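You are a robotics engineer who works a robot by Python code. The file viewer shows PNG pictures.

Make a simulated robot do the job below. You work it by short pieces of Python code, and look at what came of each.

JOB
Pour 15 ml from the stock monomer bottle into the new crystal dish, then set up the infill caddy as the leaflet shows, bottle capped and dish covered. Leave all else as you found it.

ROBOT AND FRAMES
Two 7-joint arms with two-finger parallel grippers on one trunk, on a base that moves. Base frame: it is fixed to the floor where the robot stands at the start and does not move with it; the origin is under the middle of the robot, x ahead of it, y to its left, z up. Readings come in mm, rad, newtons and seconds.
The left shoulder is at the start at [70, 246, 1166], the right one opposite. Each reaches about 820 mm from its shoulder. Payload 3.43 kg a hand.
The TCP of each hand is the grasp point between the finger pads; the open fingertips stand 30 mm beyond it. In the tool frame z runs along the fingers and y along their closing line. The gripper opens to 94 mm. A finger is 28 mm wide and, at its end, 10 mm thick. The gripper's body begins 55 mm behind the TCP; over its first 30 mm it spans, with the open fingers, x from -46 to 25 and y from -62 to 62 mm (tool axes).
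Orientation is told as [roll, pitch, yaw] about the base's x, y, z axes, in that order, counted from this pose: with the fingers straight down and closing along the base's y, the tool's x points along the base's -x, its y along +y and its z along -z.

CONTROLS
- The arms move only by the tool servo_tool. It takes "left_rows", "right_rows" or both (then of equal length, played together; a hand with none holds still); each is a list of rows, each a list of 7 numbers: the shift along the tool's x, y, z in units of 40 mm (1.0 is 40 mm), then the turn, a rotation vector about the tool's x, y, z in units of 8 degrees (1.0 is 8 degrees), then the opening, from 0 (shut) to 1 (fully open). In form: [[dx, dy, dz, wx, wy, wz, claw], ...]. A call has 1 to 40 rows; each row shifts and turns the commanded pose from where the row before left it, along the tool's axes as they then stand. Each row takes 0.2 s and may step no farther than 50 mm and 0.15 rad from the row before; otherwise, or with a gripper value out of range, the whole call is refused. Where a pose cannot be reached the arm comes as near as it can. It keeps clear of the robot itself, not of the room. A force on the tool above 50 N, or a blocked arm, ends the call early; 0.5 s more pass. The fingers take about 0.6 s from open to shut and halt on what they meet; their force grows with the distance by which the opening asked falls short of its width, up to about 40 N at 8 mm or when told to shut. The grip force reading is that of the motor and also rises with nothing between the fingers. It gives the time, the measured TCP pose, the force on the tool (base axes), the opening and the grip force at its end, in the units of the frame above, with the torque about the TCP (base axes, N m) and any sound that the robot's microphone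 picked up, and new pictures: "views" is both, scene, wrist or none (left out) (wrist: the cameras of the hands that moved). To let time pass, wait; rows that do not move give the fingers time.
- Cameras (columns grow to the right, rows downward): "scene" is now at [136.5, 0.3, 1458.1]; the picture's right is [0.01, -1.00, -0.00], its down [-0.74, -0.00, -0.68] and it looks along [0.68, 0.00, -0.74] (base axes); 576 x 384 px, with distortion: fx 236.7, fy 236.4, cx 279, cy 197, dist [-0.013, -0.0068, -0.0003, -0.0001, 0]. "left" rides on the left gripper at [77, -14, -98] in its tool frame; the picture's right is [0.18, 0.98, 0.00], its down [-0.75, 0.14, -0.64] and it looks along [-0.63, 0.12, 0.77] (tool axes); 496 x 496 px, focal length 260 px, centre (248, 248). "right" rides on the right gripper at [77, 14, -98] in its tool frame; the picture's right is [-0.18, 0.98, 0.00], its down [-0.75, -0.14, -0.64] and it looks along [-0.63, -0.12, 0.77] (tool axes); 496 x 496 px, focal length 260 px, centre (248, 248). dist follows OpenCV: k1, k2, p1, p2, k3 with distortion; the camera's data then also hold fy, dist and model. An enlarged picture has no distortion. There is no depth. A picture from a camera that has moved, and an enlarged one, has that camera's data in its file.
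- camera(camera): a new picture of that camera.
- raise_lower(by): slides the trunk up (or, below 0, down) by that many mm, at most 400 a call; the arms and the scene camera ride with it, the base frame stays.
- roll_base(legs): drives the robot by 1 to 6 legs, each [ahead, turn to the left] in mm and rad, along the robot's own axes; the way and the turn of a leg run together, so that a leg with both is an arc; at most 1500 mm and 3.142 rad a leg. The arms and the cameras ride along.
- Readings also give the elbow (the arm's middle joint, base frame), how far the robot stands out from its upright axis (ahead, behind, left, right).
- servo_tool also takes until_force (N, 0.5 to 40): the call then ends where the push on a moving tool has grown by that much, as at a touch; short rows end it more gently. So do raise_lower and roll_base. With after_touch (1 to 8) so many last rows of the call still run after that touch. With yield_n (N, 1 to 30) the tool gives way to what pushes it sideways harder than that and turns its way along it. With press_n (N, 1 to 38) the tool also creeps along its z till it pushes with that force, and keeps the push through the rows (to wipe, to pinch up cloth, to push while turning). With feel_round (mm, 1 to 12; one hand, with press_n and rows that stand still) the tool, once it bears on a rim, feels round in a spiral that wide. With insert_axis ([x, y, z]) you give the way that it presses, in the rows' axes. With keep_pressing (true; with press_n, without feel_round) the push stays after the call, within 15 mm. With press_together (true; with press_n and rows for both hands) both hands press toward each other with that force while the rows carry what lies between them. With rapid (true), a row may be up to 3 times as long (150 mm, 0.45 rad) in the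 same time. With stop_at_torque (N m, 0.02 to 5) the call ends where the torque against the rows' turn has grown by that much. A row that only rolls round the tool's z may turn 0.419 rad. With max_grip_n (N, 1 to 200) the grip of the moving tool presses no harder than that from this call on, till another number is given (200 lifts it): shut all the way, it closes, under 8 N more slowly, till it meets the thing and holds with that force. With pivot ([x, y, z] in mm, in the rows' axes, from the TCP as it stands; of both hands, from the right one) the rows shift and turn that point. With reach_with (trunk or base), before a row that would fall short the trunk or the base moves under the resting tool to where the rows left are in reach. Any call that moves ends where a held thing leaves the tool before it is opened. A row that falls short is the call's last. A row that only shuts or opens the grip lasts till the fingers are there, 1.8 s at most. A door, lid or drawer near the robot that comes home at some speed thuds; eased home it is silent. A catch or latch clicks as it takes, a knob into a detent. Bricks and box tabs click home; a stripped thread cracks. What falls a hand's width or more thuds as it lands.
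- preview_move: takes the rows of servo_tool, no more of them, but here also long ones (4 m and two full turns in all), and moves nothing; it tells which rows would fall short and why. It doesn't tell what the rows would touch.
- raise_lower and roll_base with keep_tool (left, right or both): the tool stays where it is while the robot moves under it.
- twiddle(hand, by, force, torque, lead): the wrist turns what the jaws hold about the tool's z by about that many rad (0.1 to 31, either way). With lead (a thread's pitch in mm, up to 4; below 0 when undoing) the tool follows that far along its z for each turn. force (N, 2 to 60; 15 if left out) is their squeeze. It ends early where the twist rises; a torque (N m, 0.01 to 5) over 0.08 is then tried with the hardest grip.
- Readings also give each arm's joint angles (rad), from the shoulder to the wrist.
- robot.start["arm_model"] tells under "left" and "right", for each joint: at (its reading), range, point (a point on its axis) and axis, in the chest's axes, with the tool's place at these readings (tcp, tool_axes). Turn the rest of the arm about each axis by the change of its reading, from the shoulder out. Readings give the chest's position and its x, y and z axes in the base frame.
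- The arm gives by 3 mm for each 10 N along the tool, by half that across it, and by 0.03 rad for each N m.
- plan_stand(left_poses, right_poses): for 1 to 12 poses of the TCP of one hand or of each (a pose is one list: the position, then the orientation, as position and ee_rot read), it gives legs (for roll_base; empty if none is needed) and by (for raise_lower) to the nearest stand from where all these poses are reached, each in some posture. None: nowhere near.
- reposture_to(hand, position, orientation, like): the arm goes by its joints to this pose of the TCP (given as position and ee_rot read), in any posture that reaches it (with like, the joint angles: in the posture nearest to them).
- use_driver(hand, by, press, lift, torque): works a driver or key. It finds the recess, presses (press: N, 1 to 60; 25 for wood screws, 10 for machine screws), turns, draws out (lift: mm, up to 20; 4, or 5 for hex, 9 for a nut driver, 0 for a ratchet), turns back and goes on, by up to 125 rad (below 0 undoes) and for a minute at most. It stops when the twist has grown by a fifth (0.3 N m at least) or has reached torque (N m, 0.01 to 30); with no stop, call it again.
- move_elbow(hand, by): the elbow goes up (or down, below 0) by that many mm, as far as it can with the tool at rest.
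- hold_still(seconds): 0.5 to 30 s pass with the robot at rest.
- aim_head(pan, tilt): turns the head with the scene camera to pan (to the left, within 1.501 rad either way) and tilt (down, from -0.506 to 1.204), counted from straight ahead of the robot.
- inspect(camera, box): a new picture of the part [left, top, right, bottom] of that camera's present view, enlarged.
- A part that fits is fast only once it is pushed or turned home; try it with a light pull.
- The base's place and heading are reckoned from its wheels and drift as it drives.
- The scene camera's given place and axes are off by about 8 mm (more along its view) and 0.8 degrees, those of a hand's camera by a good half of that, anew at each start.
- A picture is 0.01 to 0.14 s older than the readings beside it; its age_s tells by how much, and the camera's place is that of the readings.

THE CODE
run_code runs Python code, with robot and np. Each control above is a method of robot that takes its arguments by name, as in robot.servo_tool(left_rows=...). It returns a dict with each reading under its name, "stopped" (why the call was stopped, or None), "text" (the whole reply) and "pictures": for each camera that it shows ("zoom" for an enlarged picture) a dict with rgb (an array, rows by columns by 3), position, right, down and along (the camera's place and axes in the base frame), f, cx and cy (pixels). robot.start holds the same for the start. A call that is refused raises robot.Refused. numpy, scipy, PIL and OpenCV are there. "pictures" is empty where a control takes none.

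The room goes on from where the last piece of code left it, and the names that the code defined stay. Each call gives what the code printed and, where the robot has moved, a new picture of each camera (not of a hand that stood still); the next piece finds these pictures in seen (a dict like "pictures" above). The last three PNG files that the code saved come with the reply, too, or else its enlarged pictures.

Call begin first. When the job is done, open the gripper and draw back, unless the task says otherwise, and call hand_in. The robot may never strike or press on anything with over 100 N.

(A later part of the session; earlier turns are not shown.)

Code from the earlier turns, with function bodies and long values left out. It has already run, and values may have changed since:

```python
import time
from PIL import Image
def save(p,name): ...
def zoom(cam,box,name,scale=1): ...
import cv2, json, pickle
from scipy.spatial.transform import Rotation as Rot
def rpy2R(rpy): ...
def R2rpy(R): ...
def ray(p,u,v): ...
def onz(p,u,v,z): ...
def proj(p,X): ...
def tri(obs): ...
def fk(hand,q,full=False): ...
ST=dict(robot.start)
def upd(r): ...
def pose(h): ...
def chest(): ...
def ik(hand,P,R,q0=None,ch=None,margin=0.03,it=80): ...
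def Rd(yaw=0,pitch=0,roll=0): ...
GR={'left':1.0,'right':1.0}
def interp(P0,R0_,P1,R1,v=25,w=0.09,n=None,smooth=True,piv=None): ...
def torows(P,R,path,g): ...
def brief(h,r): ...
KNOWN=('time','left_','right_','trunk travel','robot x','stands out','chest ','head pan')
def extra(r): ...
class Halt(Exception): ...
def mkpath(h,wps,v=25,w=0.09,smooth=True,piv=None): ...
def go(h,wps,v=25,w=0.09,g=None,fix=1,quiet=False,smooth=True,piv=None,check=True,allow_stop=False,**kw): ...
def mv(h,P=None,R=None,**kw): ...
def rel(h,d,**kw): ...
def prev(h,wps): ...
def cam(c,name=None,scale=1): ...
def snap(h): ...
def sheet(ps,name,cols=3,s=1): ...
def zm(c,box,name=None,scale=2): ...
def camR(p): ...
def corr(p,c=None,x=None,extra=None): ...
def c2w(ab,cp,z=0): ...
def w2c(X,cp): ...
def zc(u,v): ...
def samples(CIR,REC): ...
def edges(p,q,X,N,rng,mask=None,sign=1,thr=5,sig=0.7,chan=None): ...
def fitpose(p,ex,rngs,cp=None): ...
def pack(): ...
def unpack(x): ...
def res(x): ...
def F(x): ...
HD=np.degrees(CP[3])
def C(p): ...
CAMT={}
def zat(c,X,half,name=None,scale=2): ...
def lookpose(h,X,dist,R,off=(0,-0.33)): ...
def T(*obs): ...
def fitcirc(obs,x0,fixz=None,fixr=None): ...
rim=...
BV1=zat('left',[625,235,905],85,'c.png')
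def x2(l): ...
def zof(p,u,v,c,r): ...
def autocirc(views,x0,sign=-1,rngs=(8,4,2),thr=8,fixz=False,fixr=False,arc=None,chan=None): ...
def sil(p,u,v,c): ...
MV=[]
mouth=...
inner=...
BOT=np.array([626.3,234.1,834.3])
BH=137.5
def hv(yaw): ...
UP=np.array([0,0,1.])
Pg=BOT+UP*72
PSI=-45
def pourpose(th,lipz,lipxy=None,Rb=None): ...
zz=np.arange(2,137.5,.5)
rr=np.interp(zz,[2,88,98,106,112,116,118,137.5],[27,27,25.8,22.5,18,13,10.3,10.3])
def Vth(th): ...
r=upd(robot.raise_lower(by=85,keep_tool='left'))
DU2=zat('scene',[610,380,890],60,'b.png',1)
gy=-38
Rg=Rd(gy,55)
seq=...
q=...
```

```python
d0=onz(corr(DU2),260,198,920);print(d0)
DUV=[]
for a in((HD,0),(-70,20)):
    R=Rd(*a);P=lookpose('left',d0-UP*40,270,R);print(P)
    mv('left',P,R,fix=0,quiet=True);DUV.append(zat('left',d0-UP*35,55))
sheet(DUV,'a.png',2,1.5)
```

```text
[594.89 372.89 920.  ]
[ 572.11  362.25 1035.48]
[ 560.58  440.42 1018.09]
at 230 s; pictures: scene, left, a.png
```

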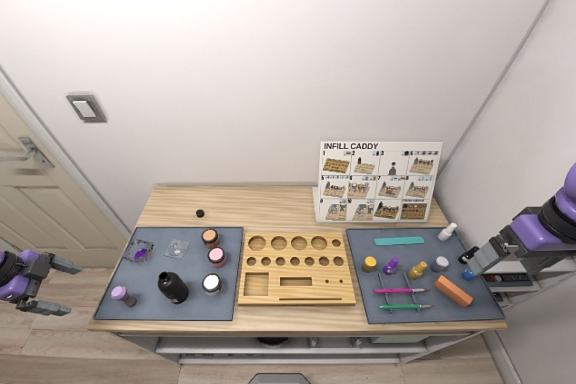

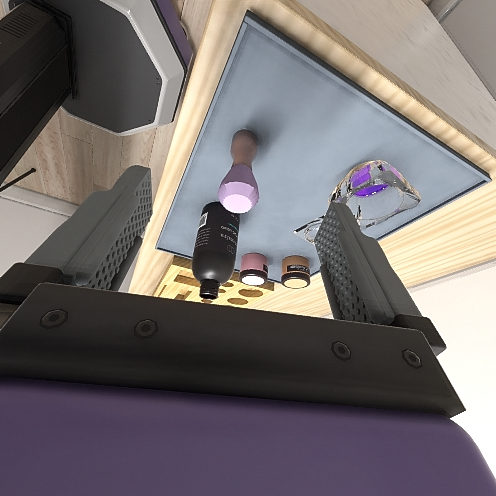

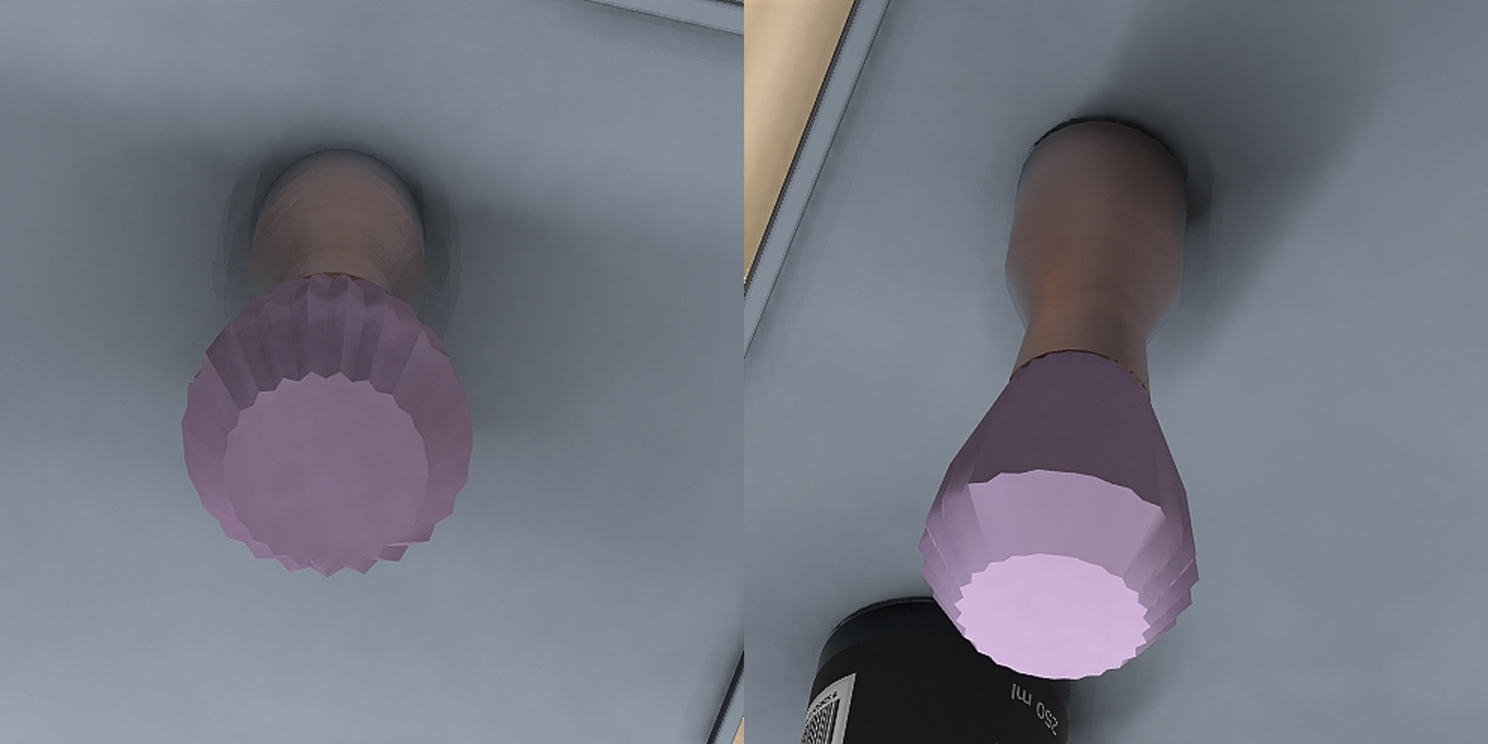

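```python
k=2/1.5
DUS=T((DUV[0],326*k,467*k),(DUV[1],308*k,616*k))
print([sil(DUV[1],(u-744)*k,v*k,DUS) for u,v in[(1018,190),(1187,200),(1006,268),(1182,285),(1026,320),(1146,335),(1010,378),(1149,393),(919,547),(1198,575)]])
print(zof(DUV[1],(1100-744)*k,121*k,DUS,13),zof(DUV[0],338*k,149*k,DUS,13))
d=DUS[:2]-BOT[:2];print('along,lateral',d@hv(gy)[:2],d@hv(gy+90)[:2])
mv('left',Pg-hv(gy)*25+UP*135,Rg,fix=0)
mv('left',Pg-hv(gy)*25+UP*50,Rg,fix=0,v=15)
zat('scene',Pg,110,'a.png')
```

```text
[592.08 366.06 927.67] [0.3 0.3]
[array([ 13.5 , 841.58]), array([ 14.08, 838.02]), array([ 13.43, 860.43]), array([ 14.4 , 858.68]), array([  9.17, 870.84]), array([  9.48, 870.42]), array([ 10.27, 883.9 ]), array([ 10.75, 883.02]), array([ 19.21, 920.48]), array([ 19.93, 918.93])]
[801.2 837.8] [837.1]
along,lateral -108.20851772419029 82.91916772318262
left P=[ 608.1  250.4 1043.3] rpy=[  0.   -55.29 -38.1 ] F=[ 0.   0.6 -0.5] M=[0.03 0.01 0.  ] w=93.9 gf=0.1 | left joints allow a turn about the tool's z of: [2.618, -5.76] err [-1.5  -0.91 -2.  ] 0.31
left P=[605.5 249.8 952.9] rpy=[ -0.57 -55.06 -37.36] F=[-0.1  0.5 -0.5] M=[ 0.03 -0.04 -0.04] w=93.9 gf=0.1 | left joints allow a turn about the tool's z of: [2.269, -5.934] err [ 1.1  -0.31  3.4 ] 0.38
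at 235 s; pictures: scene, left, a.png
```

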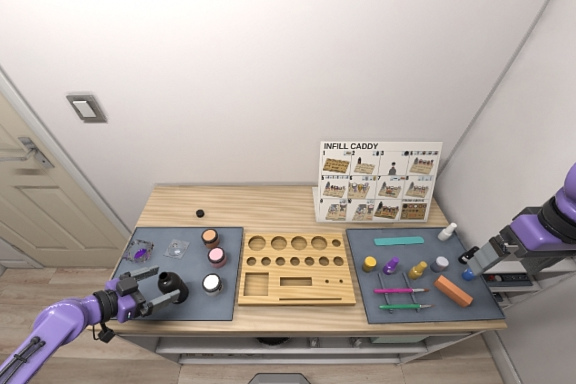

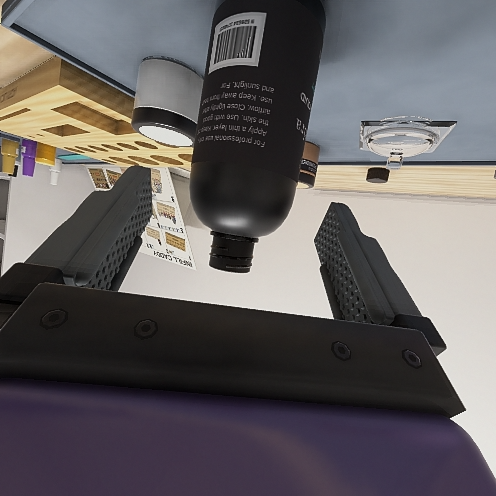

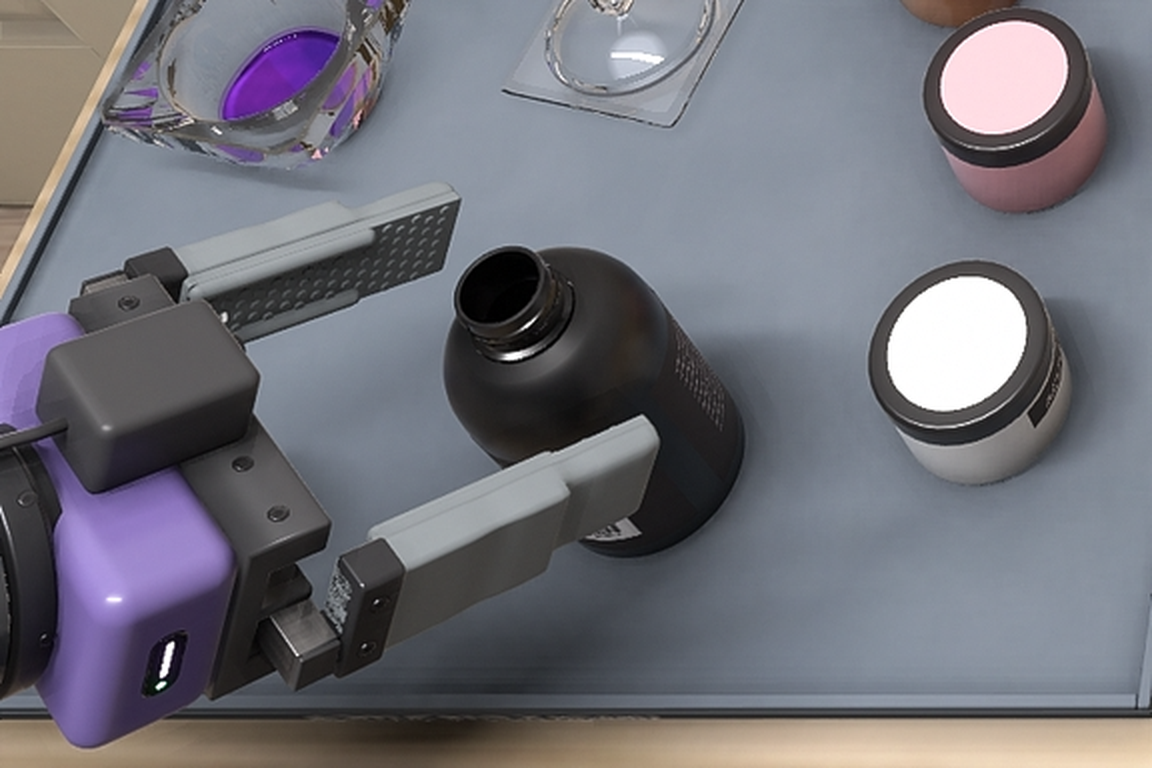

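```python
def step(h,d,rv=(0,0,0),n=1,hold=0,**kw):
    P,R=pose(h);rows=[[float(x) for x in np.r_[R.T@np.array(d,float)/40/n,R.T@np.radians(rv)/np.radians(8)/n,GR[h]]]]*n+[[0,0,0,0,0,0,GR[h]]]*hold
    return upd(robot.servo_tool(**{h+'_rows':rows},**kw))
print(pose('left')[0],np.degrees(ST['left_ee_rot']))
upd(robot.hold_still(seconds=1));print('hold',pose('left')[0],np.degrees(ST['left_ee_rot']))
for d in [(0,0,0),(0,0,0),(0,0,1),(0,0,1),(0,0,1),(0,0,1),(0,0,-1),(0,0,-1),(0,0,-1),(0,0,-1),(0,0,10),(0,0,0),(0,0,-10),(0,0,0),(1,0,0),(1,0,0),(-2,0,0)]:
    p0=pose('left')[0];t0=ST['time'];step('left',d);print(d,pose('left')[0]-p0,np.degrees(ST['left_ee_rot']),round(ST['time']-t0,1),ST['chest position'])
```

```text
[605.5 249.8 952.9] [ -0.57 -55.06 -37.36]
hold [605.3 249.6 952.9] [ -0.57 -55.06 -37.36]
(0, 0, 0) [0.1 0.  0. ] [ -0.57 -55.06 -37.36] 0.2 [261.8, -92.1, 1262.9]
(0, 0, 0) [0. 0. 0.] [ -0.57 -55.06 -37.36] 0.3 [261.8, -92.1, 1262.9]
(0, 0, 1) [ 0.3 -0.1  2.7] [ -0.69 -55.06 -37.24] 0.6 [261.8, -92.1, 1262.9]
(0, 0, 1) [0.5 0.6 0. ] [ -0.69 -55.06 -37.24] 0.5 [261.8, -92.1, 1262.9]
(0, 0, 1) [-0.4  0.   0.2] [ -0.57 -55.06 -37.24] 0.4 [261.8, -92.1, 1262.9]
(0, 0, 1) [-0.9 -0.5  3.9] [ -0.57 -55.06 -37.24] 0.7 [261.8, -92.1, 1262.9]
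(0, 0, -1) [ 0.3 -1.2 -1.5] [ -0.57 -55.06 -37.36] 0.6 [261.8, -92.1, 1262.9]
(0, 0, -1) [-0.1 -0.1 -1. ] [ -0.57 -55.06 -37.36] 0.5 [261.8, -92.1, 1262.9]
(0, 0, -1) [ 0.3  2.5 -0.5] [ -0.46 -55.06 -37.36] 0.4 [261.8, -92.1, 1262.9]
(0, 0, -1) [ 0.8 -2.  -0.7] [ -0.57 -55.06 -37.36] 0.4 [261.8, -92.1, 1262.9]
(0, 0, 10) [-0.2  1.  11.2] [ -0.57 -55.06 -37.24] 1.5 [262.3, -91.6, 1255.9]
(0, 0, 0) [0. 0. 0.] [ -0.57 -55.06 -37.24] 0.2 [262.4, -91.6, 1255.9]
(0, 0, -10) [ -0.4  -1.4 -12.8] [ -0.57 -55.06 -37.36] 0.7 [262.5, -91.5, 1255.9]
(0, 0, 0) [-0.2 -0.1  0. ] [ -0.57 -55.06 -37.36] 0.3 [262.3, -91.7, 1255.9]
(1, 0, 0) [1.6 1.8 0.8] [ -0.57 -55.06 -37.36] 0.5 [262.3, -91.7, 1255.9]
(1, 0, 0) [ 1.3 -0.8 -0.4] [ -0.57 -55.06 -37.36] 0.4 [262.3, -91.6, 1255.9]
(-2, 0, 0) [-2.  -0.2 -0.8] [ -0.57 -55.06 -37.24] 0.6 [262.4, -91.6, 1255.9]
at 245 s; pictures: scene
```

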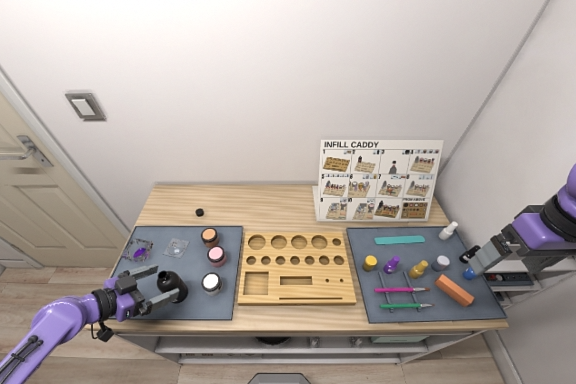

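```python
box=[196,40,296,140]
ref=zm('left',box);g0=cv2.cvtColor(ref['rgb'],cv2.COLOR_RGB2GRAY).astype(np.float32)
Xl=None
o,d=ray(corr(ref),248,248);ts=np.arange(50,250,.1);X=o+np.outer(ts,d);Xl=X[np.argmax(np.linalg.norm(X[:,:2]-BOT[:2],axis=1)<29)];print(Xl)
mmpx=((Xl-o)@corr(ref)['along'])/ref['f'];P0_=pose('left')[0];acc=np.zeros(3)
for d in [(0,0,1),(0,0,1),(0,0,1),(0,0,-1),(0,0,-1),(0,0,-1),(0.6,0.8,0),(0.6,0.8,0),(-0.6,-0.8,0),(-0.6,-0.8,0),(0,0,0.3),(0,0,0.3),(0,0,-0.3),(0,0,-.3)]:
    step('left',d);acc+=d;p=zm('left',box);g=cv2.cvtColor(p['rgb'],cv2.COLOR_RGB2GRAY).astype(np.float32)
    res_=cv2.matchTemplate(g,g0[188:308,188:308],cv2.TM_CCOEFF_NORMED);_,mx,_,loc=cv2.minMaxLoc(res_)
    seen_=(np.array(loc)-188)*mmpx;pred=(proj(corr(p),Xl)[0]-248)*mmpx
    cq=corr(ref);cmd=-np.array([acc@cq['right'],acc@cq['down']])
    print('cmd',cmd,'image',seen_,'reading',pred,round(mx,2))
```

```text
[599.47 245.09 888.53]
cmd [ 0.17 -0.98] image [ 0.26 -0.26] reading [-0.65 -0.38] 0.96
cmd [ 0.34 -1.97] image [ 0.53 -1.93] reading [ 0.56 -3.57] 0.97
cmd [ 0.51 -2.95] image [ 0.53 -2.28] reading [ 1.09 -2.03] 0.94
cmd [ 0.34 -1.97] image [ 0.7  -2.28] reading [ 0.03 -2.73] 0.97
cmd [ 0.17 -0.98] image [ 0.44 -1.66] reading [-0.08 -2.6 ] 0.96
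cmd [-0. -0.] image [ 0.44 -1.23] reading [-0.66 -1.03] 0.97
cmd [-0.98 -0.16] image [-0.26 -0.79] reading [-1.33 -1.72] 0.97
cmd [-1.96 -0.32] image [-1.93 -0.09] reading [-2.77 -0.57] 0.94
cmd [-0.98 -0.16] image [-1.49  0.53] reading [-1.12  0.96] 0.96
cmd [-0. -0.] image [-0.7   0.53] reading [ 0.42 -2.21] 0.95
cmd [ 0.05 -0.29] image [0.09 0.18] reading [0.06 1.51] 0.96
cmd [ 0.1  -0.59] image [ 0.26 -0.26] reading [0.17 1.4 ] 0.96
cmd [ 0.05 -0.29] image [ 0.26 -0.26] reading [0.12 1.46] 0.96
cmd [-0. -0.] image [0.26 0.44] reading [ 0.07 -0.14] 0.96
at 251 s; pictures: scene, 200_zoom.png, 202_zoom.png, 204_zoom.png
```

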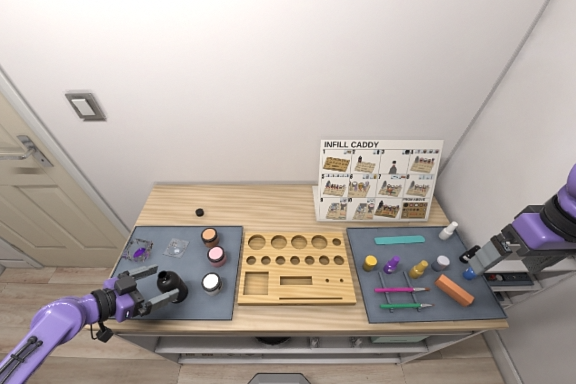

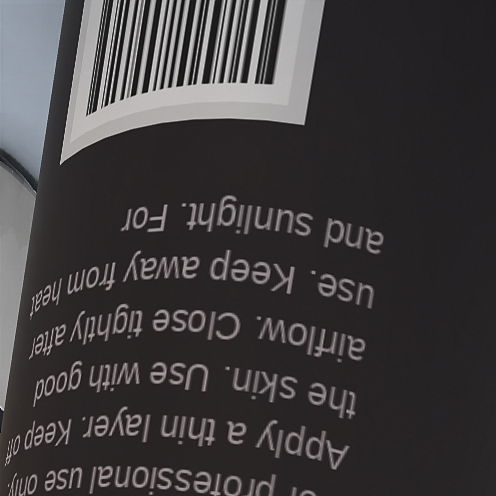

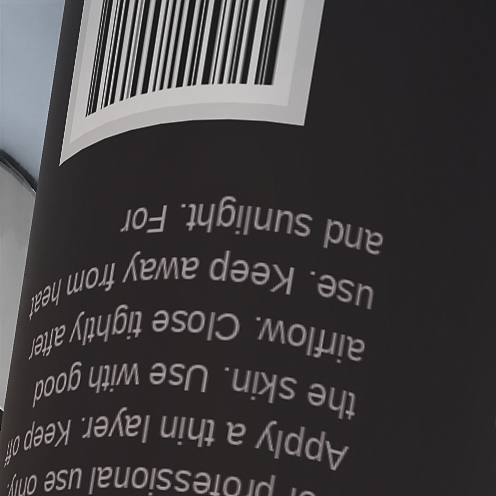

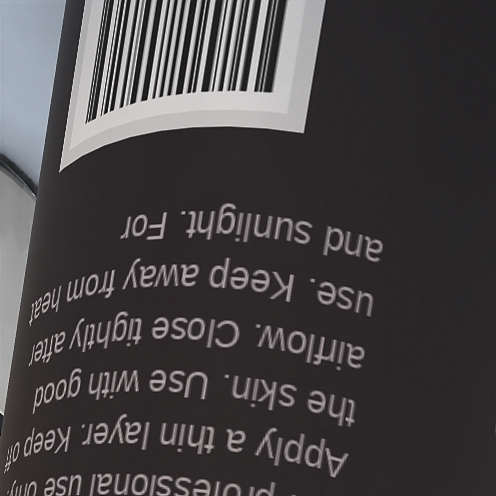

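```python
CMD={}
SP,SR=1.0,0.004
def creset(h,sp=1.2,sr=0.005):
    P,R=pose(h);CMD[h]=[P,R,np.diag([sp**2]*3+[sr**2]*3)]
def skew(v):return np.array([[0,-v[2],v[1]],[v[2],0,-v[0]],[-v[1],v[0],0]])
def cprop(h,P1,R1):
    P,R,Cv=CMD[h];A=np.eye(6);A[:3,3:]=-skew(P1-P);d=np.linalg.norm(P1-P)
    CMD[h]=[np.array(P1,float),R1,A@Cv@A.T+np.diag([.05**2+(.001*d)**2]*3+[.0003**2]*3)]
def cupd(h):
    P,R,Cv=CMD[h];p,r_=pose(h);y=np.r_[p-P,Rot.from_matrix(r_@R.T).as_rotvec()]
    if np.linalg.norm(y[:3])>6 or np.linalg.norm(y[3:])>0.05:
        print('  [%s off its command by'%h,y[:3],np.degrees(y[3:]),']');return False
    K=Cv@np.linalg.inv(Cv+np.diag([SP**2]*3+[SR**2]*3));dx=K@y
    CMD[h]=[P+dx[:3],Rot.from_rotvec(dx[3:]).as_matrix()@R,(np.eye(6)-K)@Cv];return True
def cpose(h):return CMD[h][0].copy(),CMD[h][1].copy()
def best(h):
    p,r_=pose(h);P,R,Cv=CMD[h]
    if np.linalg.norm(p-P)>4:return p,r_
    return 0.65*P+0.35*p,r_
def mkpath(h,wps,v=25,w=0.09,smooth=True,piv=None):
    P,R=cpose(h);path=[];p,r_=P,R
    for P1,R1 in wps:
        P1=np.array(P1,float) if P1 is not None else p;R1=r_ if R1 is None else R1
        path+=interp(p,r_,P1,R1,v,w,smooth=smooth,piv=piv);p,r_=P1,R1
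    return P,R,path
def runpath(h,path,filt=True,**kw):
    P,R=cpose(h);rows=torows(P,R,path,GR[h])
    for i in range(0,len(rows),40):
        r=upd(robot.servo_tool(**{h+'_rows':rows[i:i+40]},**kw))
        if r['stopped']:break
    if r['stopped'] or any(k in kw for k in('yield_n','press_n')):creset(h);r['ok']=not r['stopped']
    else:
        cprop(h,*path[-1]);r['ok']=cupd(h) if filt else True
        if not r['ok']:creset(h)
    return r
KNOWN=KNOWN+('left joints allow','right joints allow')
def brief(h,r):
    return f"{h} P={best(h)[0].round(1)} rpy={np.degrees(r[h+'_ee_rot']).round(1)} F={np.array(r.get(h+'_mean force',r[h+'_wrist_force']))} M={np.array(r[h+'_moment'])} w={r[h+'_grip_width']} gf={r[h+'_gripper_force']}"+(f" STOP {r['stopped']}" if r['stopped'] else '')+extra(r)
def go(h,wps,v=25,w=0.09,g=None,fix=0,quiet=False,smooth=True,piv=None,check=True,filt=True,hold=0,**kw):
    if g is not None:GR[h]=g
    P,R,path=mkpath(h,wps,v,w,smooth,piv);Pt,Rt=path[-1]
    r=runpath(h,path+[path[-1]]*hold,filt,**kw)
    for k in range(fix):
        if r['ok'] and (np.linalg.norm(CMD[h][0]-Pt)>0.25 or np.linalg.norm(Rot.from_matrix(Rt@CMD[h][1].T).as_rotvec())>.002):r=runpath(h,[(Pt,Rt)],filt)
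    if not quiet or not r['ok']:print(brief(h,r))
    if check and not r['ok'] and not any(k in kw for k in('until_force','stop_at_torque')):raise Halt('move fell short')
    return r
def rel(h,d,**kw): return go(h,[(cpose(h)[0]+np.array(d,float),None)],**kw)
def grip(h,g,force=None,n=1,quiet=False):
    GR[h]=g;kw={} if force is None else {'max_grip_n':force}
    r=upd(robot.servo_tool(**{h+'_rows':[[0,0,0,0,0,0,g]]*n},**kw))
    if not quiet:print(brief(h,r))
    return r
def tag(p,c):
    p['cam']=c
    if c!='scene':
        p['position']=np.array(p['position'])+best(c)[0]-pose(c)[0];p['tcp']=best(c)
    return p
def show(p,name,scale=1):
    im=Image.fromarray(p['rgb'] if isinstance(p,dict) else p)
    if scale!=1:im=im.resize((int(im.width*scale),int(im.height*scale)),Image.LANCZOS)
    im.save(name)
def cam(c,name=None,scale=1):
    p=tag(robot.camera(camera=c)['pictures'][c],c)
    if name:show(p,name,scale)
    return p
def zm(c,box,name=None,scale=2):
    p=tag(robot.inspect(camera=c,box=[int(round(b)) for b in box])['pictures']['zoom'],c)
    if name:show(p,name,scale)
    return p
creset('left');creset('right')
gy=-33;Rg=Rd(gy,55)
go('left',[(Pg-hv(gy)*25+UP*50,Rg)],quiet=True)
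go('left',[(Pg-hv(gy)*15+UP*15,Rg)],v=10,quiet=True)
go('left',[(Pg,Rg)],v=8,fix=1)
G0=cam('left')
t,Rc=CAMT['left']
def tray(h,u,v,p=None):
    t,Rc=CAMT[h];f,cx,cy=(260.2,248,248) if p is None else (p['f'],p['cx'],p['cy'])
    d=Rc@np.array([(u-cx)/f,(v-cy)/f,1]);return t,d/np.linalg.norm(d)
def tonz(h,u,v,z,p=None,ax=2):
    o,d=tray(h,u,v,p);return o+d*(z-o[ax])/d[ax]
print(tonz('left',151,167,30),tonz('left',331,202,30),tonz('left',151,212,30),tonz('left',314,240,30))
print(tonz('right',163,207,30),tonz('right',337,177,30),tonz('right',179,241,30),tonz('right',336,221,30))
zat('scene',Pg,110,'a.png',1.5)
```

```text
left P=[626.2 233.7 906.2] rpy=[  0.2 -55.1 -33. ] F=[0.  0.9 0. ] M=[ 0.03 -0.01  0.04] w=93.9 gf=0.0
[ 13.85 -46.86  30.  ] [13.01 48.95 30.  ] [-13.21 -47.92  30.  ] [-13.9   49.24  30.  ]
[ 12.73 -46.91  30.  ] [13.57 48.45 30.  ] [-12.23 -46.68  30.  ] [-14.27  48.82  30.  ]
at 256 s; pictures: scene, left, a.png
```

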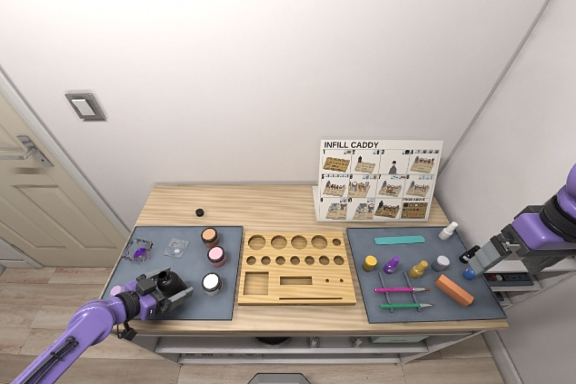

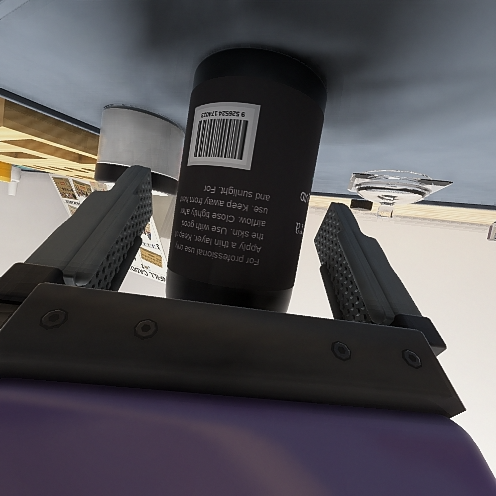

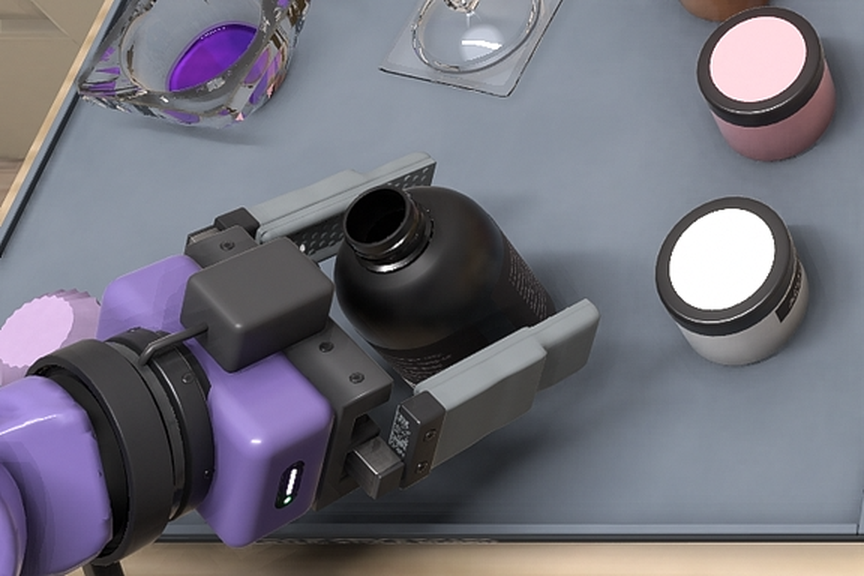

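```python
grip('left',0,30,n=2)
G1=cam('left')
rel('left',[0,0,15],v=6)
rel('left',[0,0,105],v=15)
def weigh(h,n=6,s=30):
    fs=[]
    for i in range(n):
        r=upd(robot.hold_still(seconds=s));fs.append(r[h+'_mean force'])
    fs=np.array(fs);print('Fz',fs[:,2],'mean',np.round(fs.mean(0),4).tolist(),'se',(fs[:,2].std(ddof=1)/np.sqrt(n)).round(4) if n>1 else '');return fs
t0=time.time()
W0=weigh('left',8);print(time.time()-t0)
WP=cpose('left')
```

```text
left P=[626.3 233.7 906.2] rpy=[ -0.2 -54.8 -33.2] F=[ 0.09 -0.1   0.24] M=[0.04 0.01 0.01] w=60.5 gf=27.2
left P=[626.8 234.5 921.1] rpy=[ -0.3 -54.8 -33. ] F=[-0.5  0.  -2.4] M=[-0.04 -0.02 -0.02] w=60.5 gf=26.4
left P=[ 626.6  234.1 1026.7] rpy=[ -0.3 -54.8 -33. ] F=[ 0.1 -0.2 -0.8] M=[-0.03 -0.01  0.  ] w=60.5 gf=26.9
Fz [-1.35 -1.34 -1.32 -1.33 -1.38 -1.33 -1.3  -1.36] mean [-0.005, -0.0012, -1.3388] se 0.0087
165.34638714790344
at 501 s; pictures: scene, left
```

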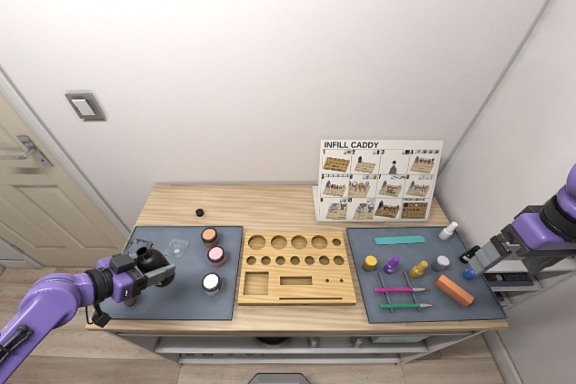

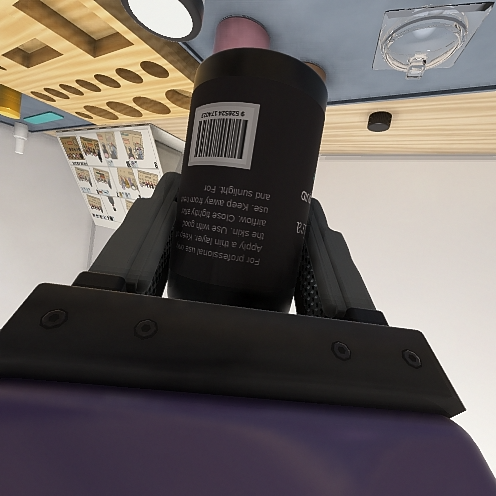

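```python
W0=np.vstack([W0,weigh('left',6)]);print(W0[:,2].mean(),W0[:,2].std(ddof=1)/np.sqrt(len(W0)))
LIP=rim[:2]-hv(PSI)[:2]*3
def lipz(th):
    t=np.radians(max(th,20));return max(879+8+18*np.sin(t)+53/np.tan(t),858+137.5*np.cos(t)+18*np.sin(t)) if th>=20 else 1060
def pp(th,dz=0):return pourpose(th,lipz(th)+dz,LIP)
print([(t,round(lipz(t))) for t in(20,30,40,50,55,60,70,80,85,90)])
go('left',[pourpose(0,1085,LIP)],v=14,w=.04)
go('left',[pourpose(20,1060,LIP),pp(40,20),pp(55,5)],v=8,w=.04,smooth=False)
zat('scene',[720,425,890],100,'a.png')
```

```text
Fz [-1.33 -1.35 -1.32 -1.28 -1.4  -1.36] mean [-0.0067, 0.02, -1.34] se 0.0165
-1.3392857142857142 0.008285051129202562
[(20, 1039), (30, 988), (40, 975), (50, 960), (55, 952), (60, 942), (70, 923), (80, 914), (85, 910), (90, 905)]
left P=[ 734.2  412.7 1020.1] rpy=[ -0.3 -54.6 -44.6] F=[ 0.4 -0.3 -1.7] M=[0.   0.01 0.03] w=60.5 gf=25.6
left P=[699.4 447.2 928.5] rpy=[  0.2  -0.2 -45.1] F=[ 0.3 -0.1 -0.8] M=[-0.05 -0.04 -0.01] w=60.5 gf=26.2
at 691 s; pictures: scene, left, a.png
```

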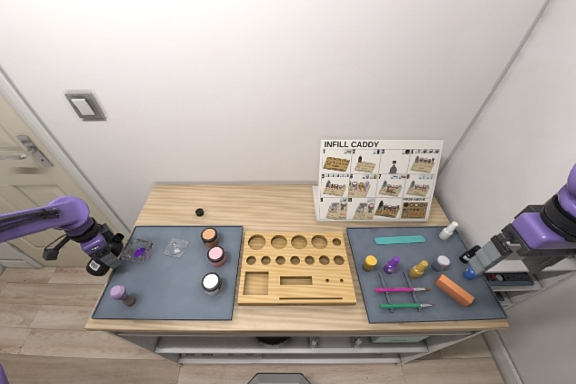

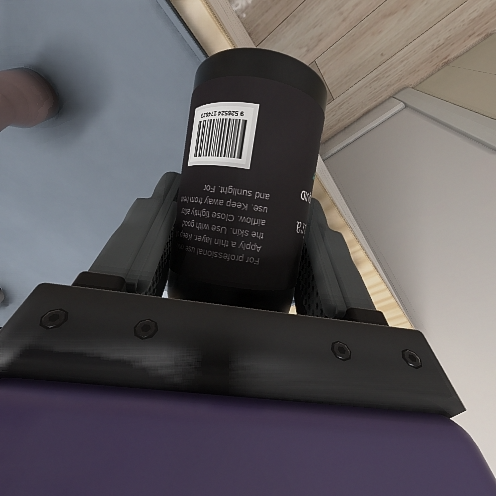

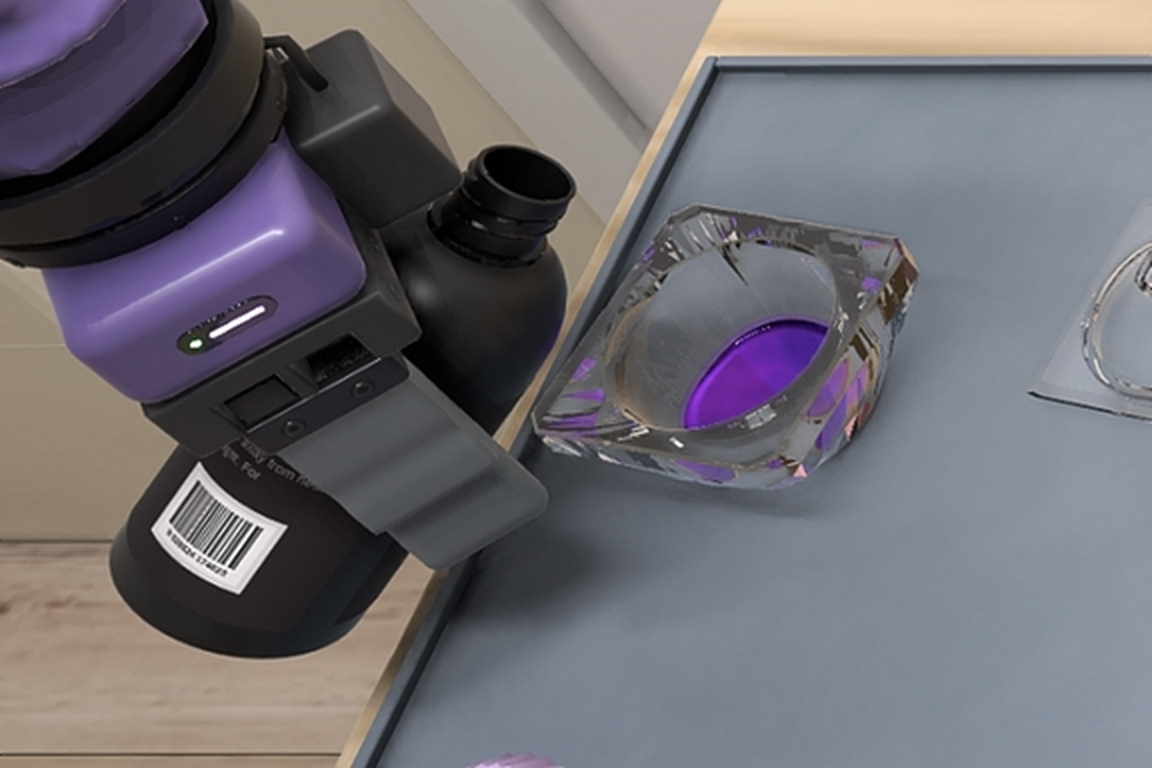

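```python
TH=[55]
def tilt(th,rate=1.0,hold=0):
    n=max(1,int(np.ceil(abs(th-TH[0])/rate)));path=[pp(t) for t in np.linspace(TH[0],th,n+1)[1:]]
    r=runpath('left',path+[path[-1]]*hold);TH[0]=th
    if not r['ok']:print(brief('left',r));raise Halt('tilt')
    return r
def thmeas():
    return 55+np.degrees(ST['left_ee_rot'][1])
pS=cam('scene');uv=proj(corr(pS),[742,404,880])[0];DBOX=[uv[0]-48,uv[1]-34,uv[0]+48,uv[1]+30]
def dshot():return zm('scene',DBOX)
def crop(p):return p['rgb'][40:340,140:440]
PL=[]
def pulse(th,hold=5,back=5):
    tilt(th-2,1.0);t0=ST['time'];tilt(th,.7,hold);tm=thmeas();p=dshot();tilt(th-back,1.7);t1=ST['time']
    print('pulse',th,'meas',round(tm,2),'dur',round(t1-t0,1));PL.append(p);return p
ref=dshot()
ps=[ref]+[pulse(t,3) for t in(66,70,72)]
sheet([crop(p) for p in ps],'a.png',4,1.25)
```

```text
pulse 66 meas 65.94 dur 2.2
pulse 70 meas 69.95 dur 2.4
pulse 72 meas 71.84 dur 2.2
at 703 s; pictures: scene, left, a.png
```

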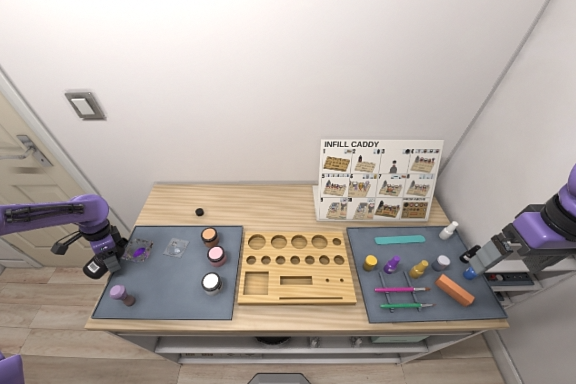

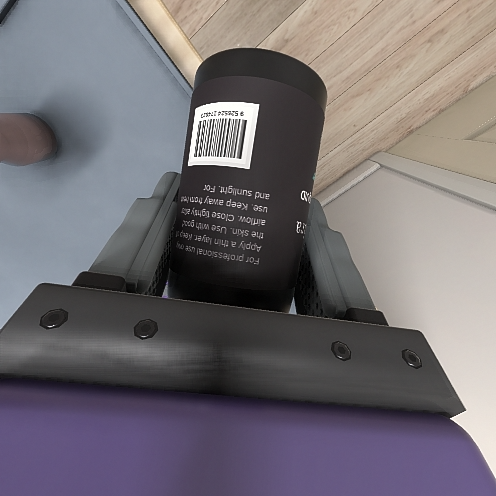

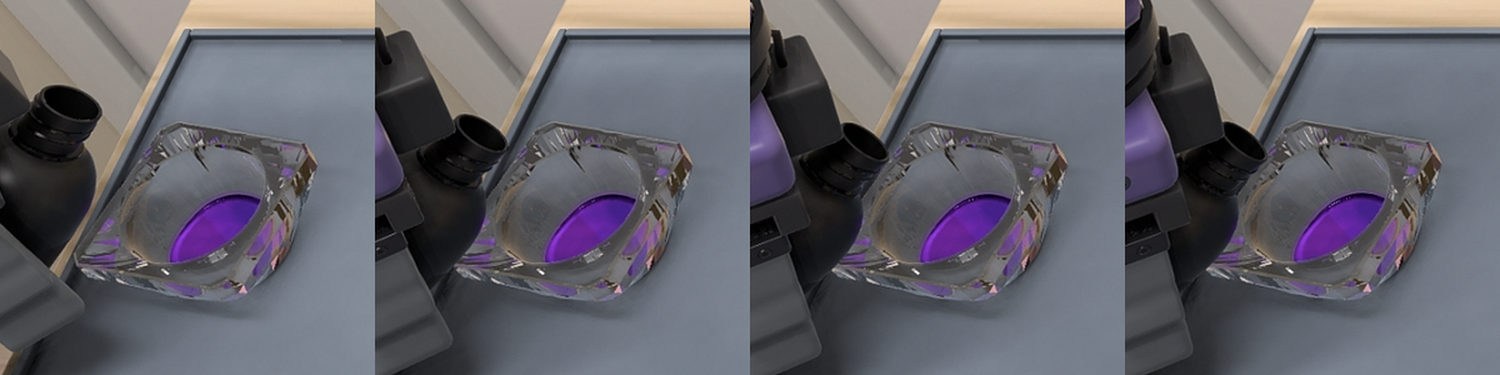

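```python
def reg(p,refp):
    a=cv2.cvtColor(refp['rgb'],cv2.COLOR_RGB2GRAY).astype(np.float32);b=cv2.cvtColor(p['rgb'],cv2.COLOR_RGB2GRAY).astype(np.float32)
    m=np.zeros(a.shape,np.uint8);m[50:90,330:560]=1;m[140:290,362:400]=1;m[100:330,450:570]=1
    Wm=np.eye(2,3,dtype=np.float32)
    try:_,Wm=cv2.findTransformECC(a,b,Wm,cv2.MOTION_TRANSLATION,(3,100,1e-5),m,5)
    except Exception as e:print('ecc fail')
    return cv2.warpAffine(p['rgb'],Wm,a.shape[::-1],flags=cv2.INTER_LINEAR+cv2.WARP_INVERSE_MAP)
ROI=np.zeros((384,576),np.uint8);cv2.fillPoly(ROI,[np.array([(268,185),(300,170),(340,175),(349,200),(330,232),(290,248),(266,240)])],1)
def change(p,q):
    d=np.abs(cv2.GaussianBlur(reg(p,q).astype(np.float32)-q['rgb'].astype(np.float32),(0,0),1.0)).max(2)
    return int(((d>22)&(ROI>0)).sum())
print([change(PL[i+1],PL[i]) for i in range(2)])
P_,R_=pp(72);print('lip px',(proj(corr(PL[-1]),np.r_[LIP,lipz(72)])[0]-[140,40])*1.25+[1125,0],'rim centre',(proj(corr(PL[-1]),rim[:3])[0]-[140,40])*1.25+[1125,0])
ps=[]
for t in(73,74,75,76):
    p=pulse(t,4);c=change(p,PL[-2]);print(c);ps.append(p)
    if c>40:break
sheet([crop(p) for p in ps],'a.png',4,1.25)
```

```text
[0, 5]
lip px [1264.19  153.48] rim centre [1316.14  199.75]
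pulse 73 meas 72.99 dur 2.4
0
pulse 74 meas 73.96 dur 2.5
2
pulse 75 meas 74.94 dur 2.7
0
pulse 76 meas 75.97 dur 2.6
0
at 719 s; pictures: scene, left, a.png
```

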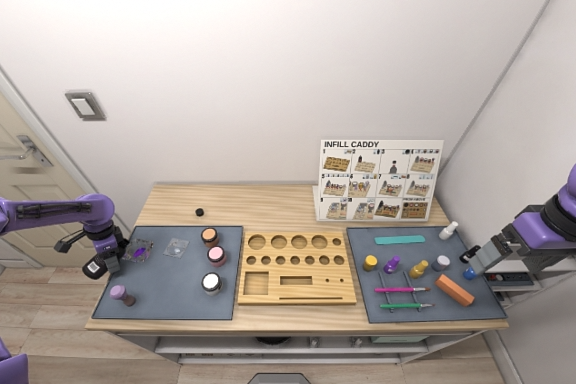

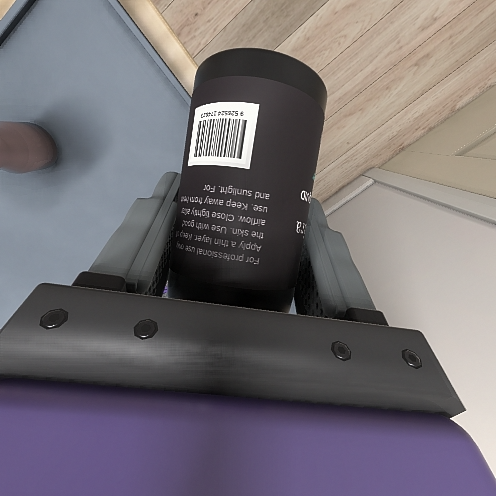

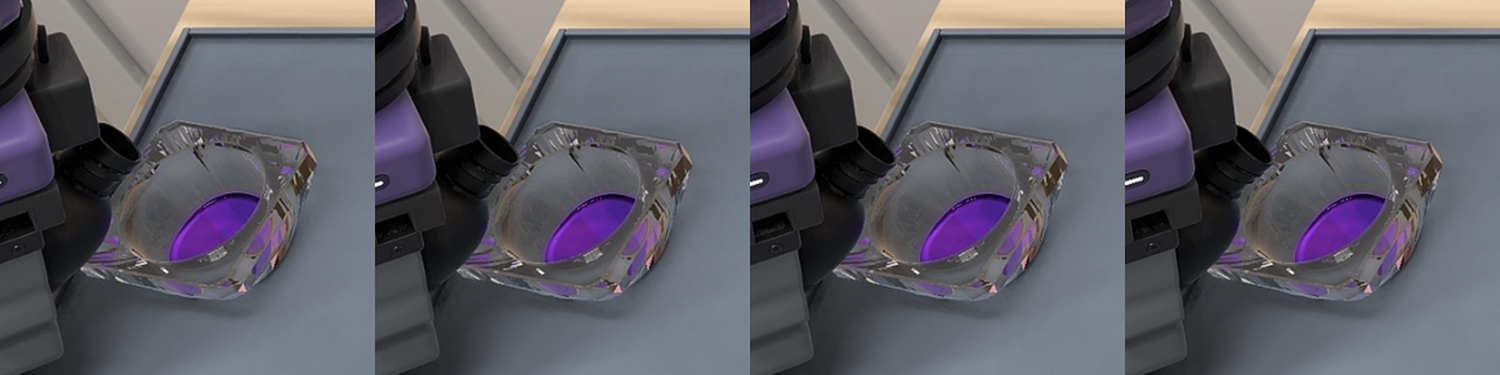

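```python
ps=[]
for t in np.arange(76.8,81.7,.8):
    p=pulse(round(t,1),7);c=change(p,PL[-2]);print(c);ps.append(p)
    if c>20:break
sheet([crop(p) for p in ps[-4:]],'a.png',4,1.25)
```

```text
pulse 76.8 meas 76.89 dur 3.1
0
pulse 77.6 meas 77.52 dur 3.2
0
pulse 78.4 meas 78.32 dur 3.2
0
pulse 79.2 meas 79.24 dur 3.3
3
pulse 80.0 meas 79.87 dur 3.2
0
pulse 80.8 meas 80.73 dur 3.2
0
pulse 81.6 meas 81.47 dur 3.2
0
at 751 s; pictures: scene, left, a.png
```

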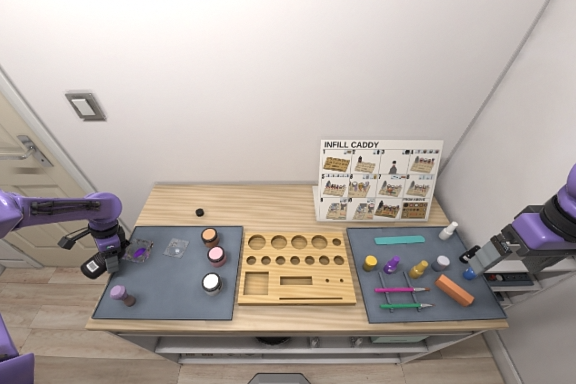

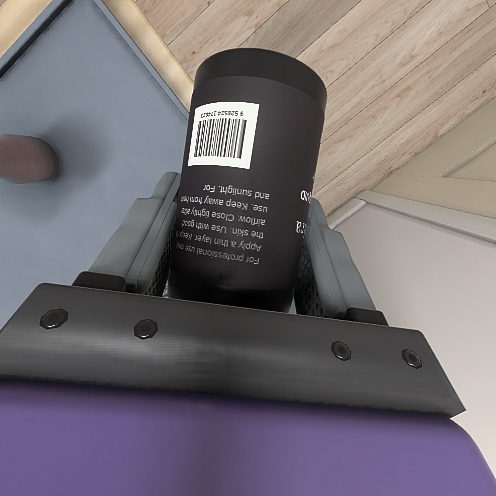

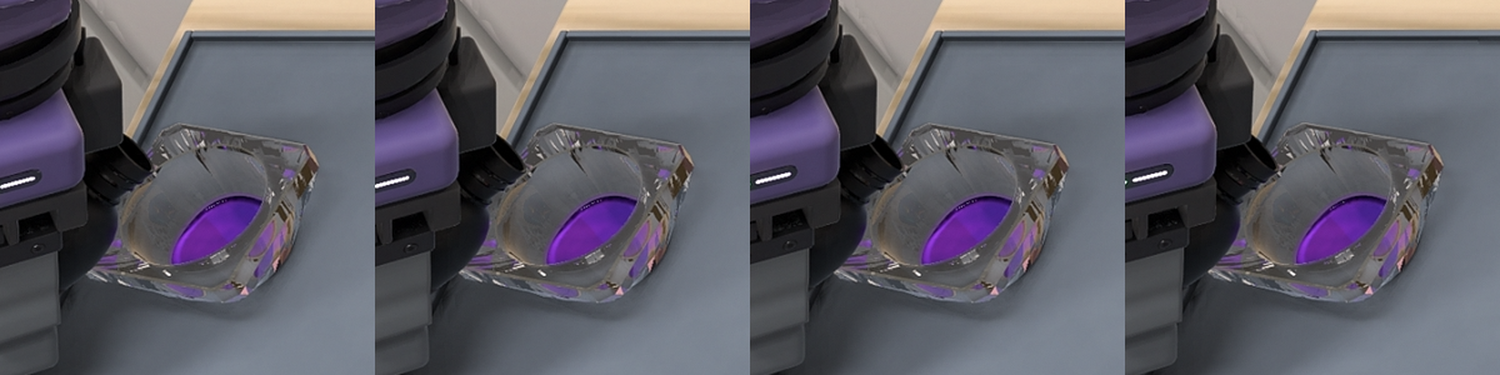

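```python
W1=weigh('left',4)
ps=[]
if abs(W1[:,2].mean()-W0[:,2].mean())<0.035:
    PL.append(PL[-1])
    for t in (82.2,82.8,83.4,84.0):
        p=pulse(t,7);c=change(p,PL[-2]);print(c);ps.append(p)
        if c>20:break
    sheet([crop(p) for p in ps[-4:]],'a.png',4,1.25)
```

```text
Fz [-1.31 -1.36 -1.35 -1.35] mean [-0.005, 0.0075, -1.3425] se 0.0111
pulse 82.2 meas 82.1 dur 3.2
0
pulse 82.8 meas 82.62 dur 3.2
0
pulse 83.4 meas 83.59 dur 3.3
0
pulse 84.0 meas 83.99 dur 3.2
0
at 890 s; pictures: scene, a.png
```

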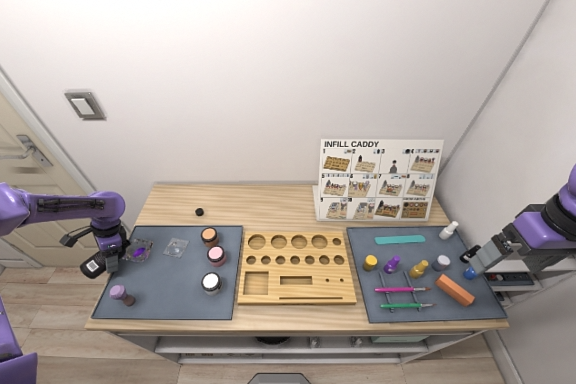

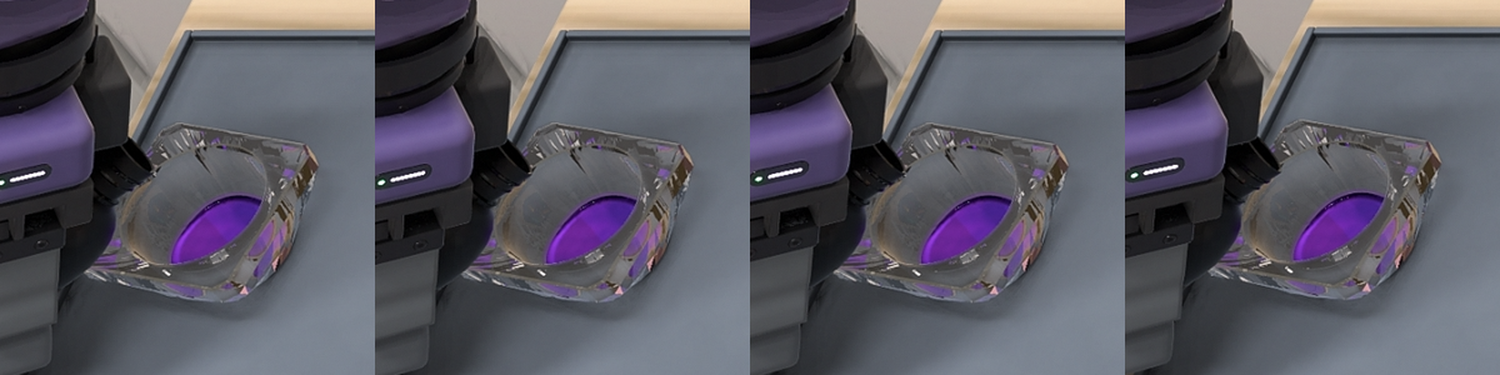

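```python
W0=np.vstack([W0,W1]);DRY=PL[-1]
ps=[]
for t in (84.6,85.2,85.8,86.4):
    p=pulse(t,7);c=change(p,PL[-2]);print(c);ps.append(p)
    if c>12:break
sheet([crop(p) for p in ps[-4:]],'a.png',4,1.25)
W1=weigh('left',2)
```

```text
pulse 84.6 meas 84.39 dur 3.2
0
pulse 85.2 meas 85.31 dur 3.2
0
pulse 85.8 meas 86.05 dur 3.4
46
Fz [-1.34 -1.33] mean [-0.015, 0.0, -1.335] se 0.005
at 965 s; pictures: scene, a.png
```

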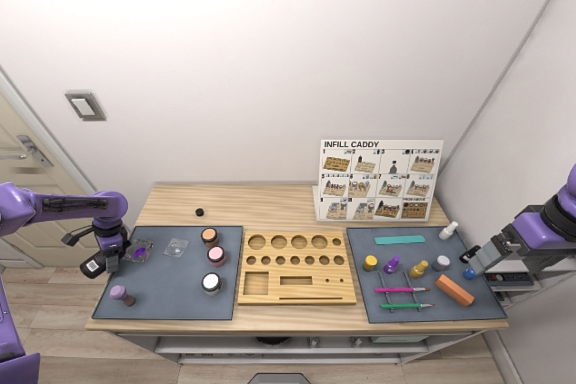

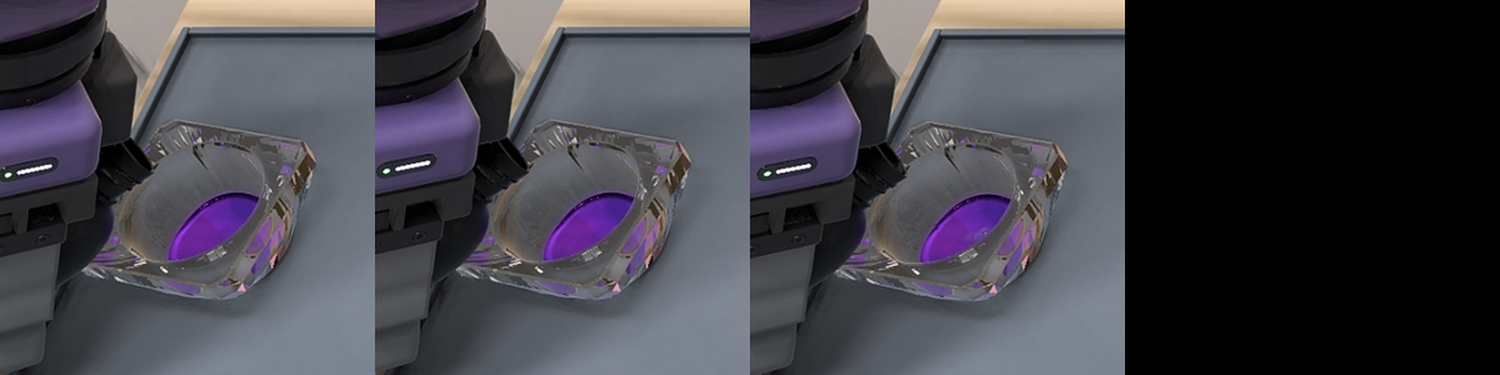

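```python
p=dshot()
c2=lambda p:p['rgb'][130:280,215:385]
sheet([c2(DRY),c2(PL[-1]),c2(p)],'a.png',3,3)
```

```text
at 965 s; pictures: a.png
```

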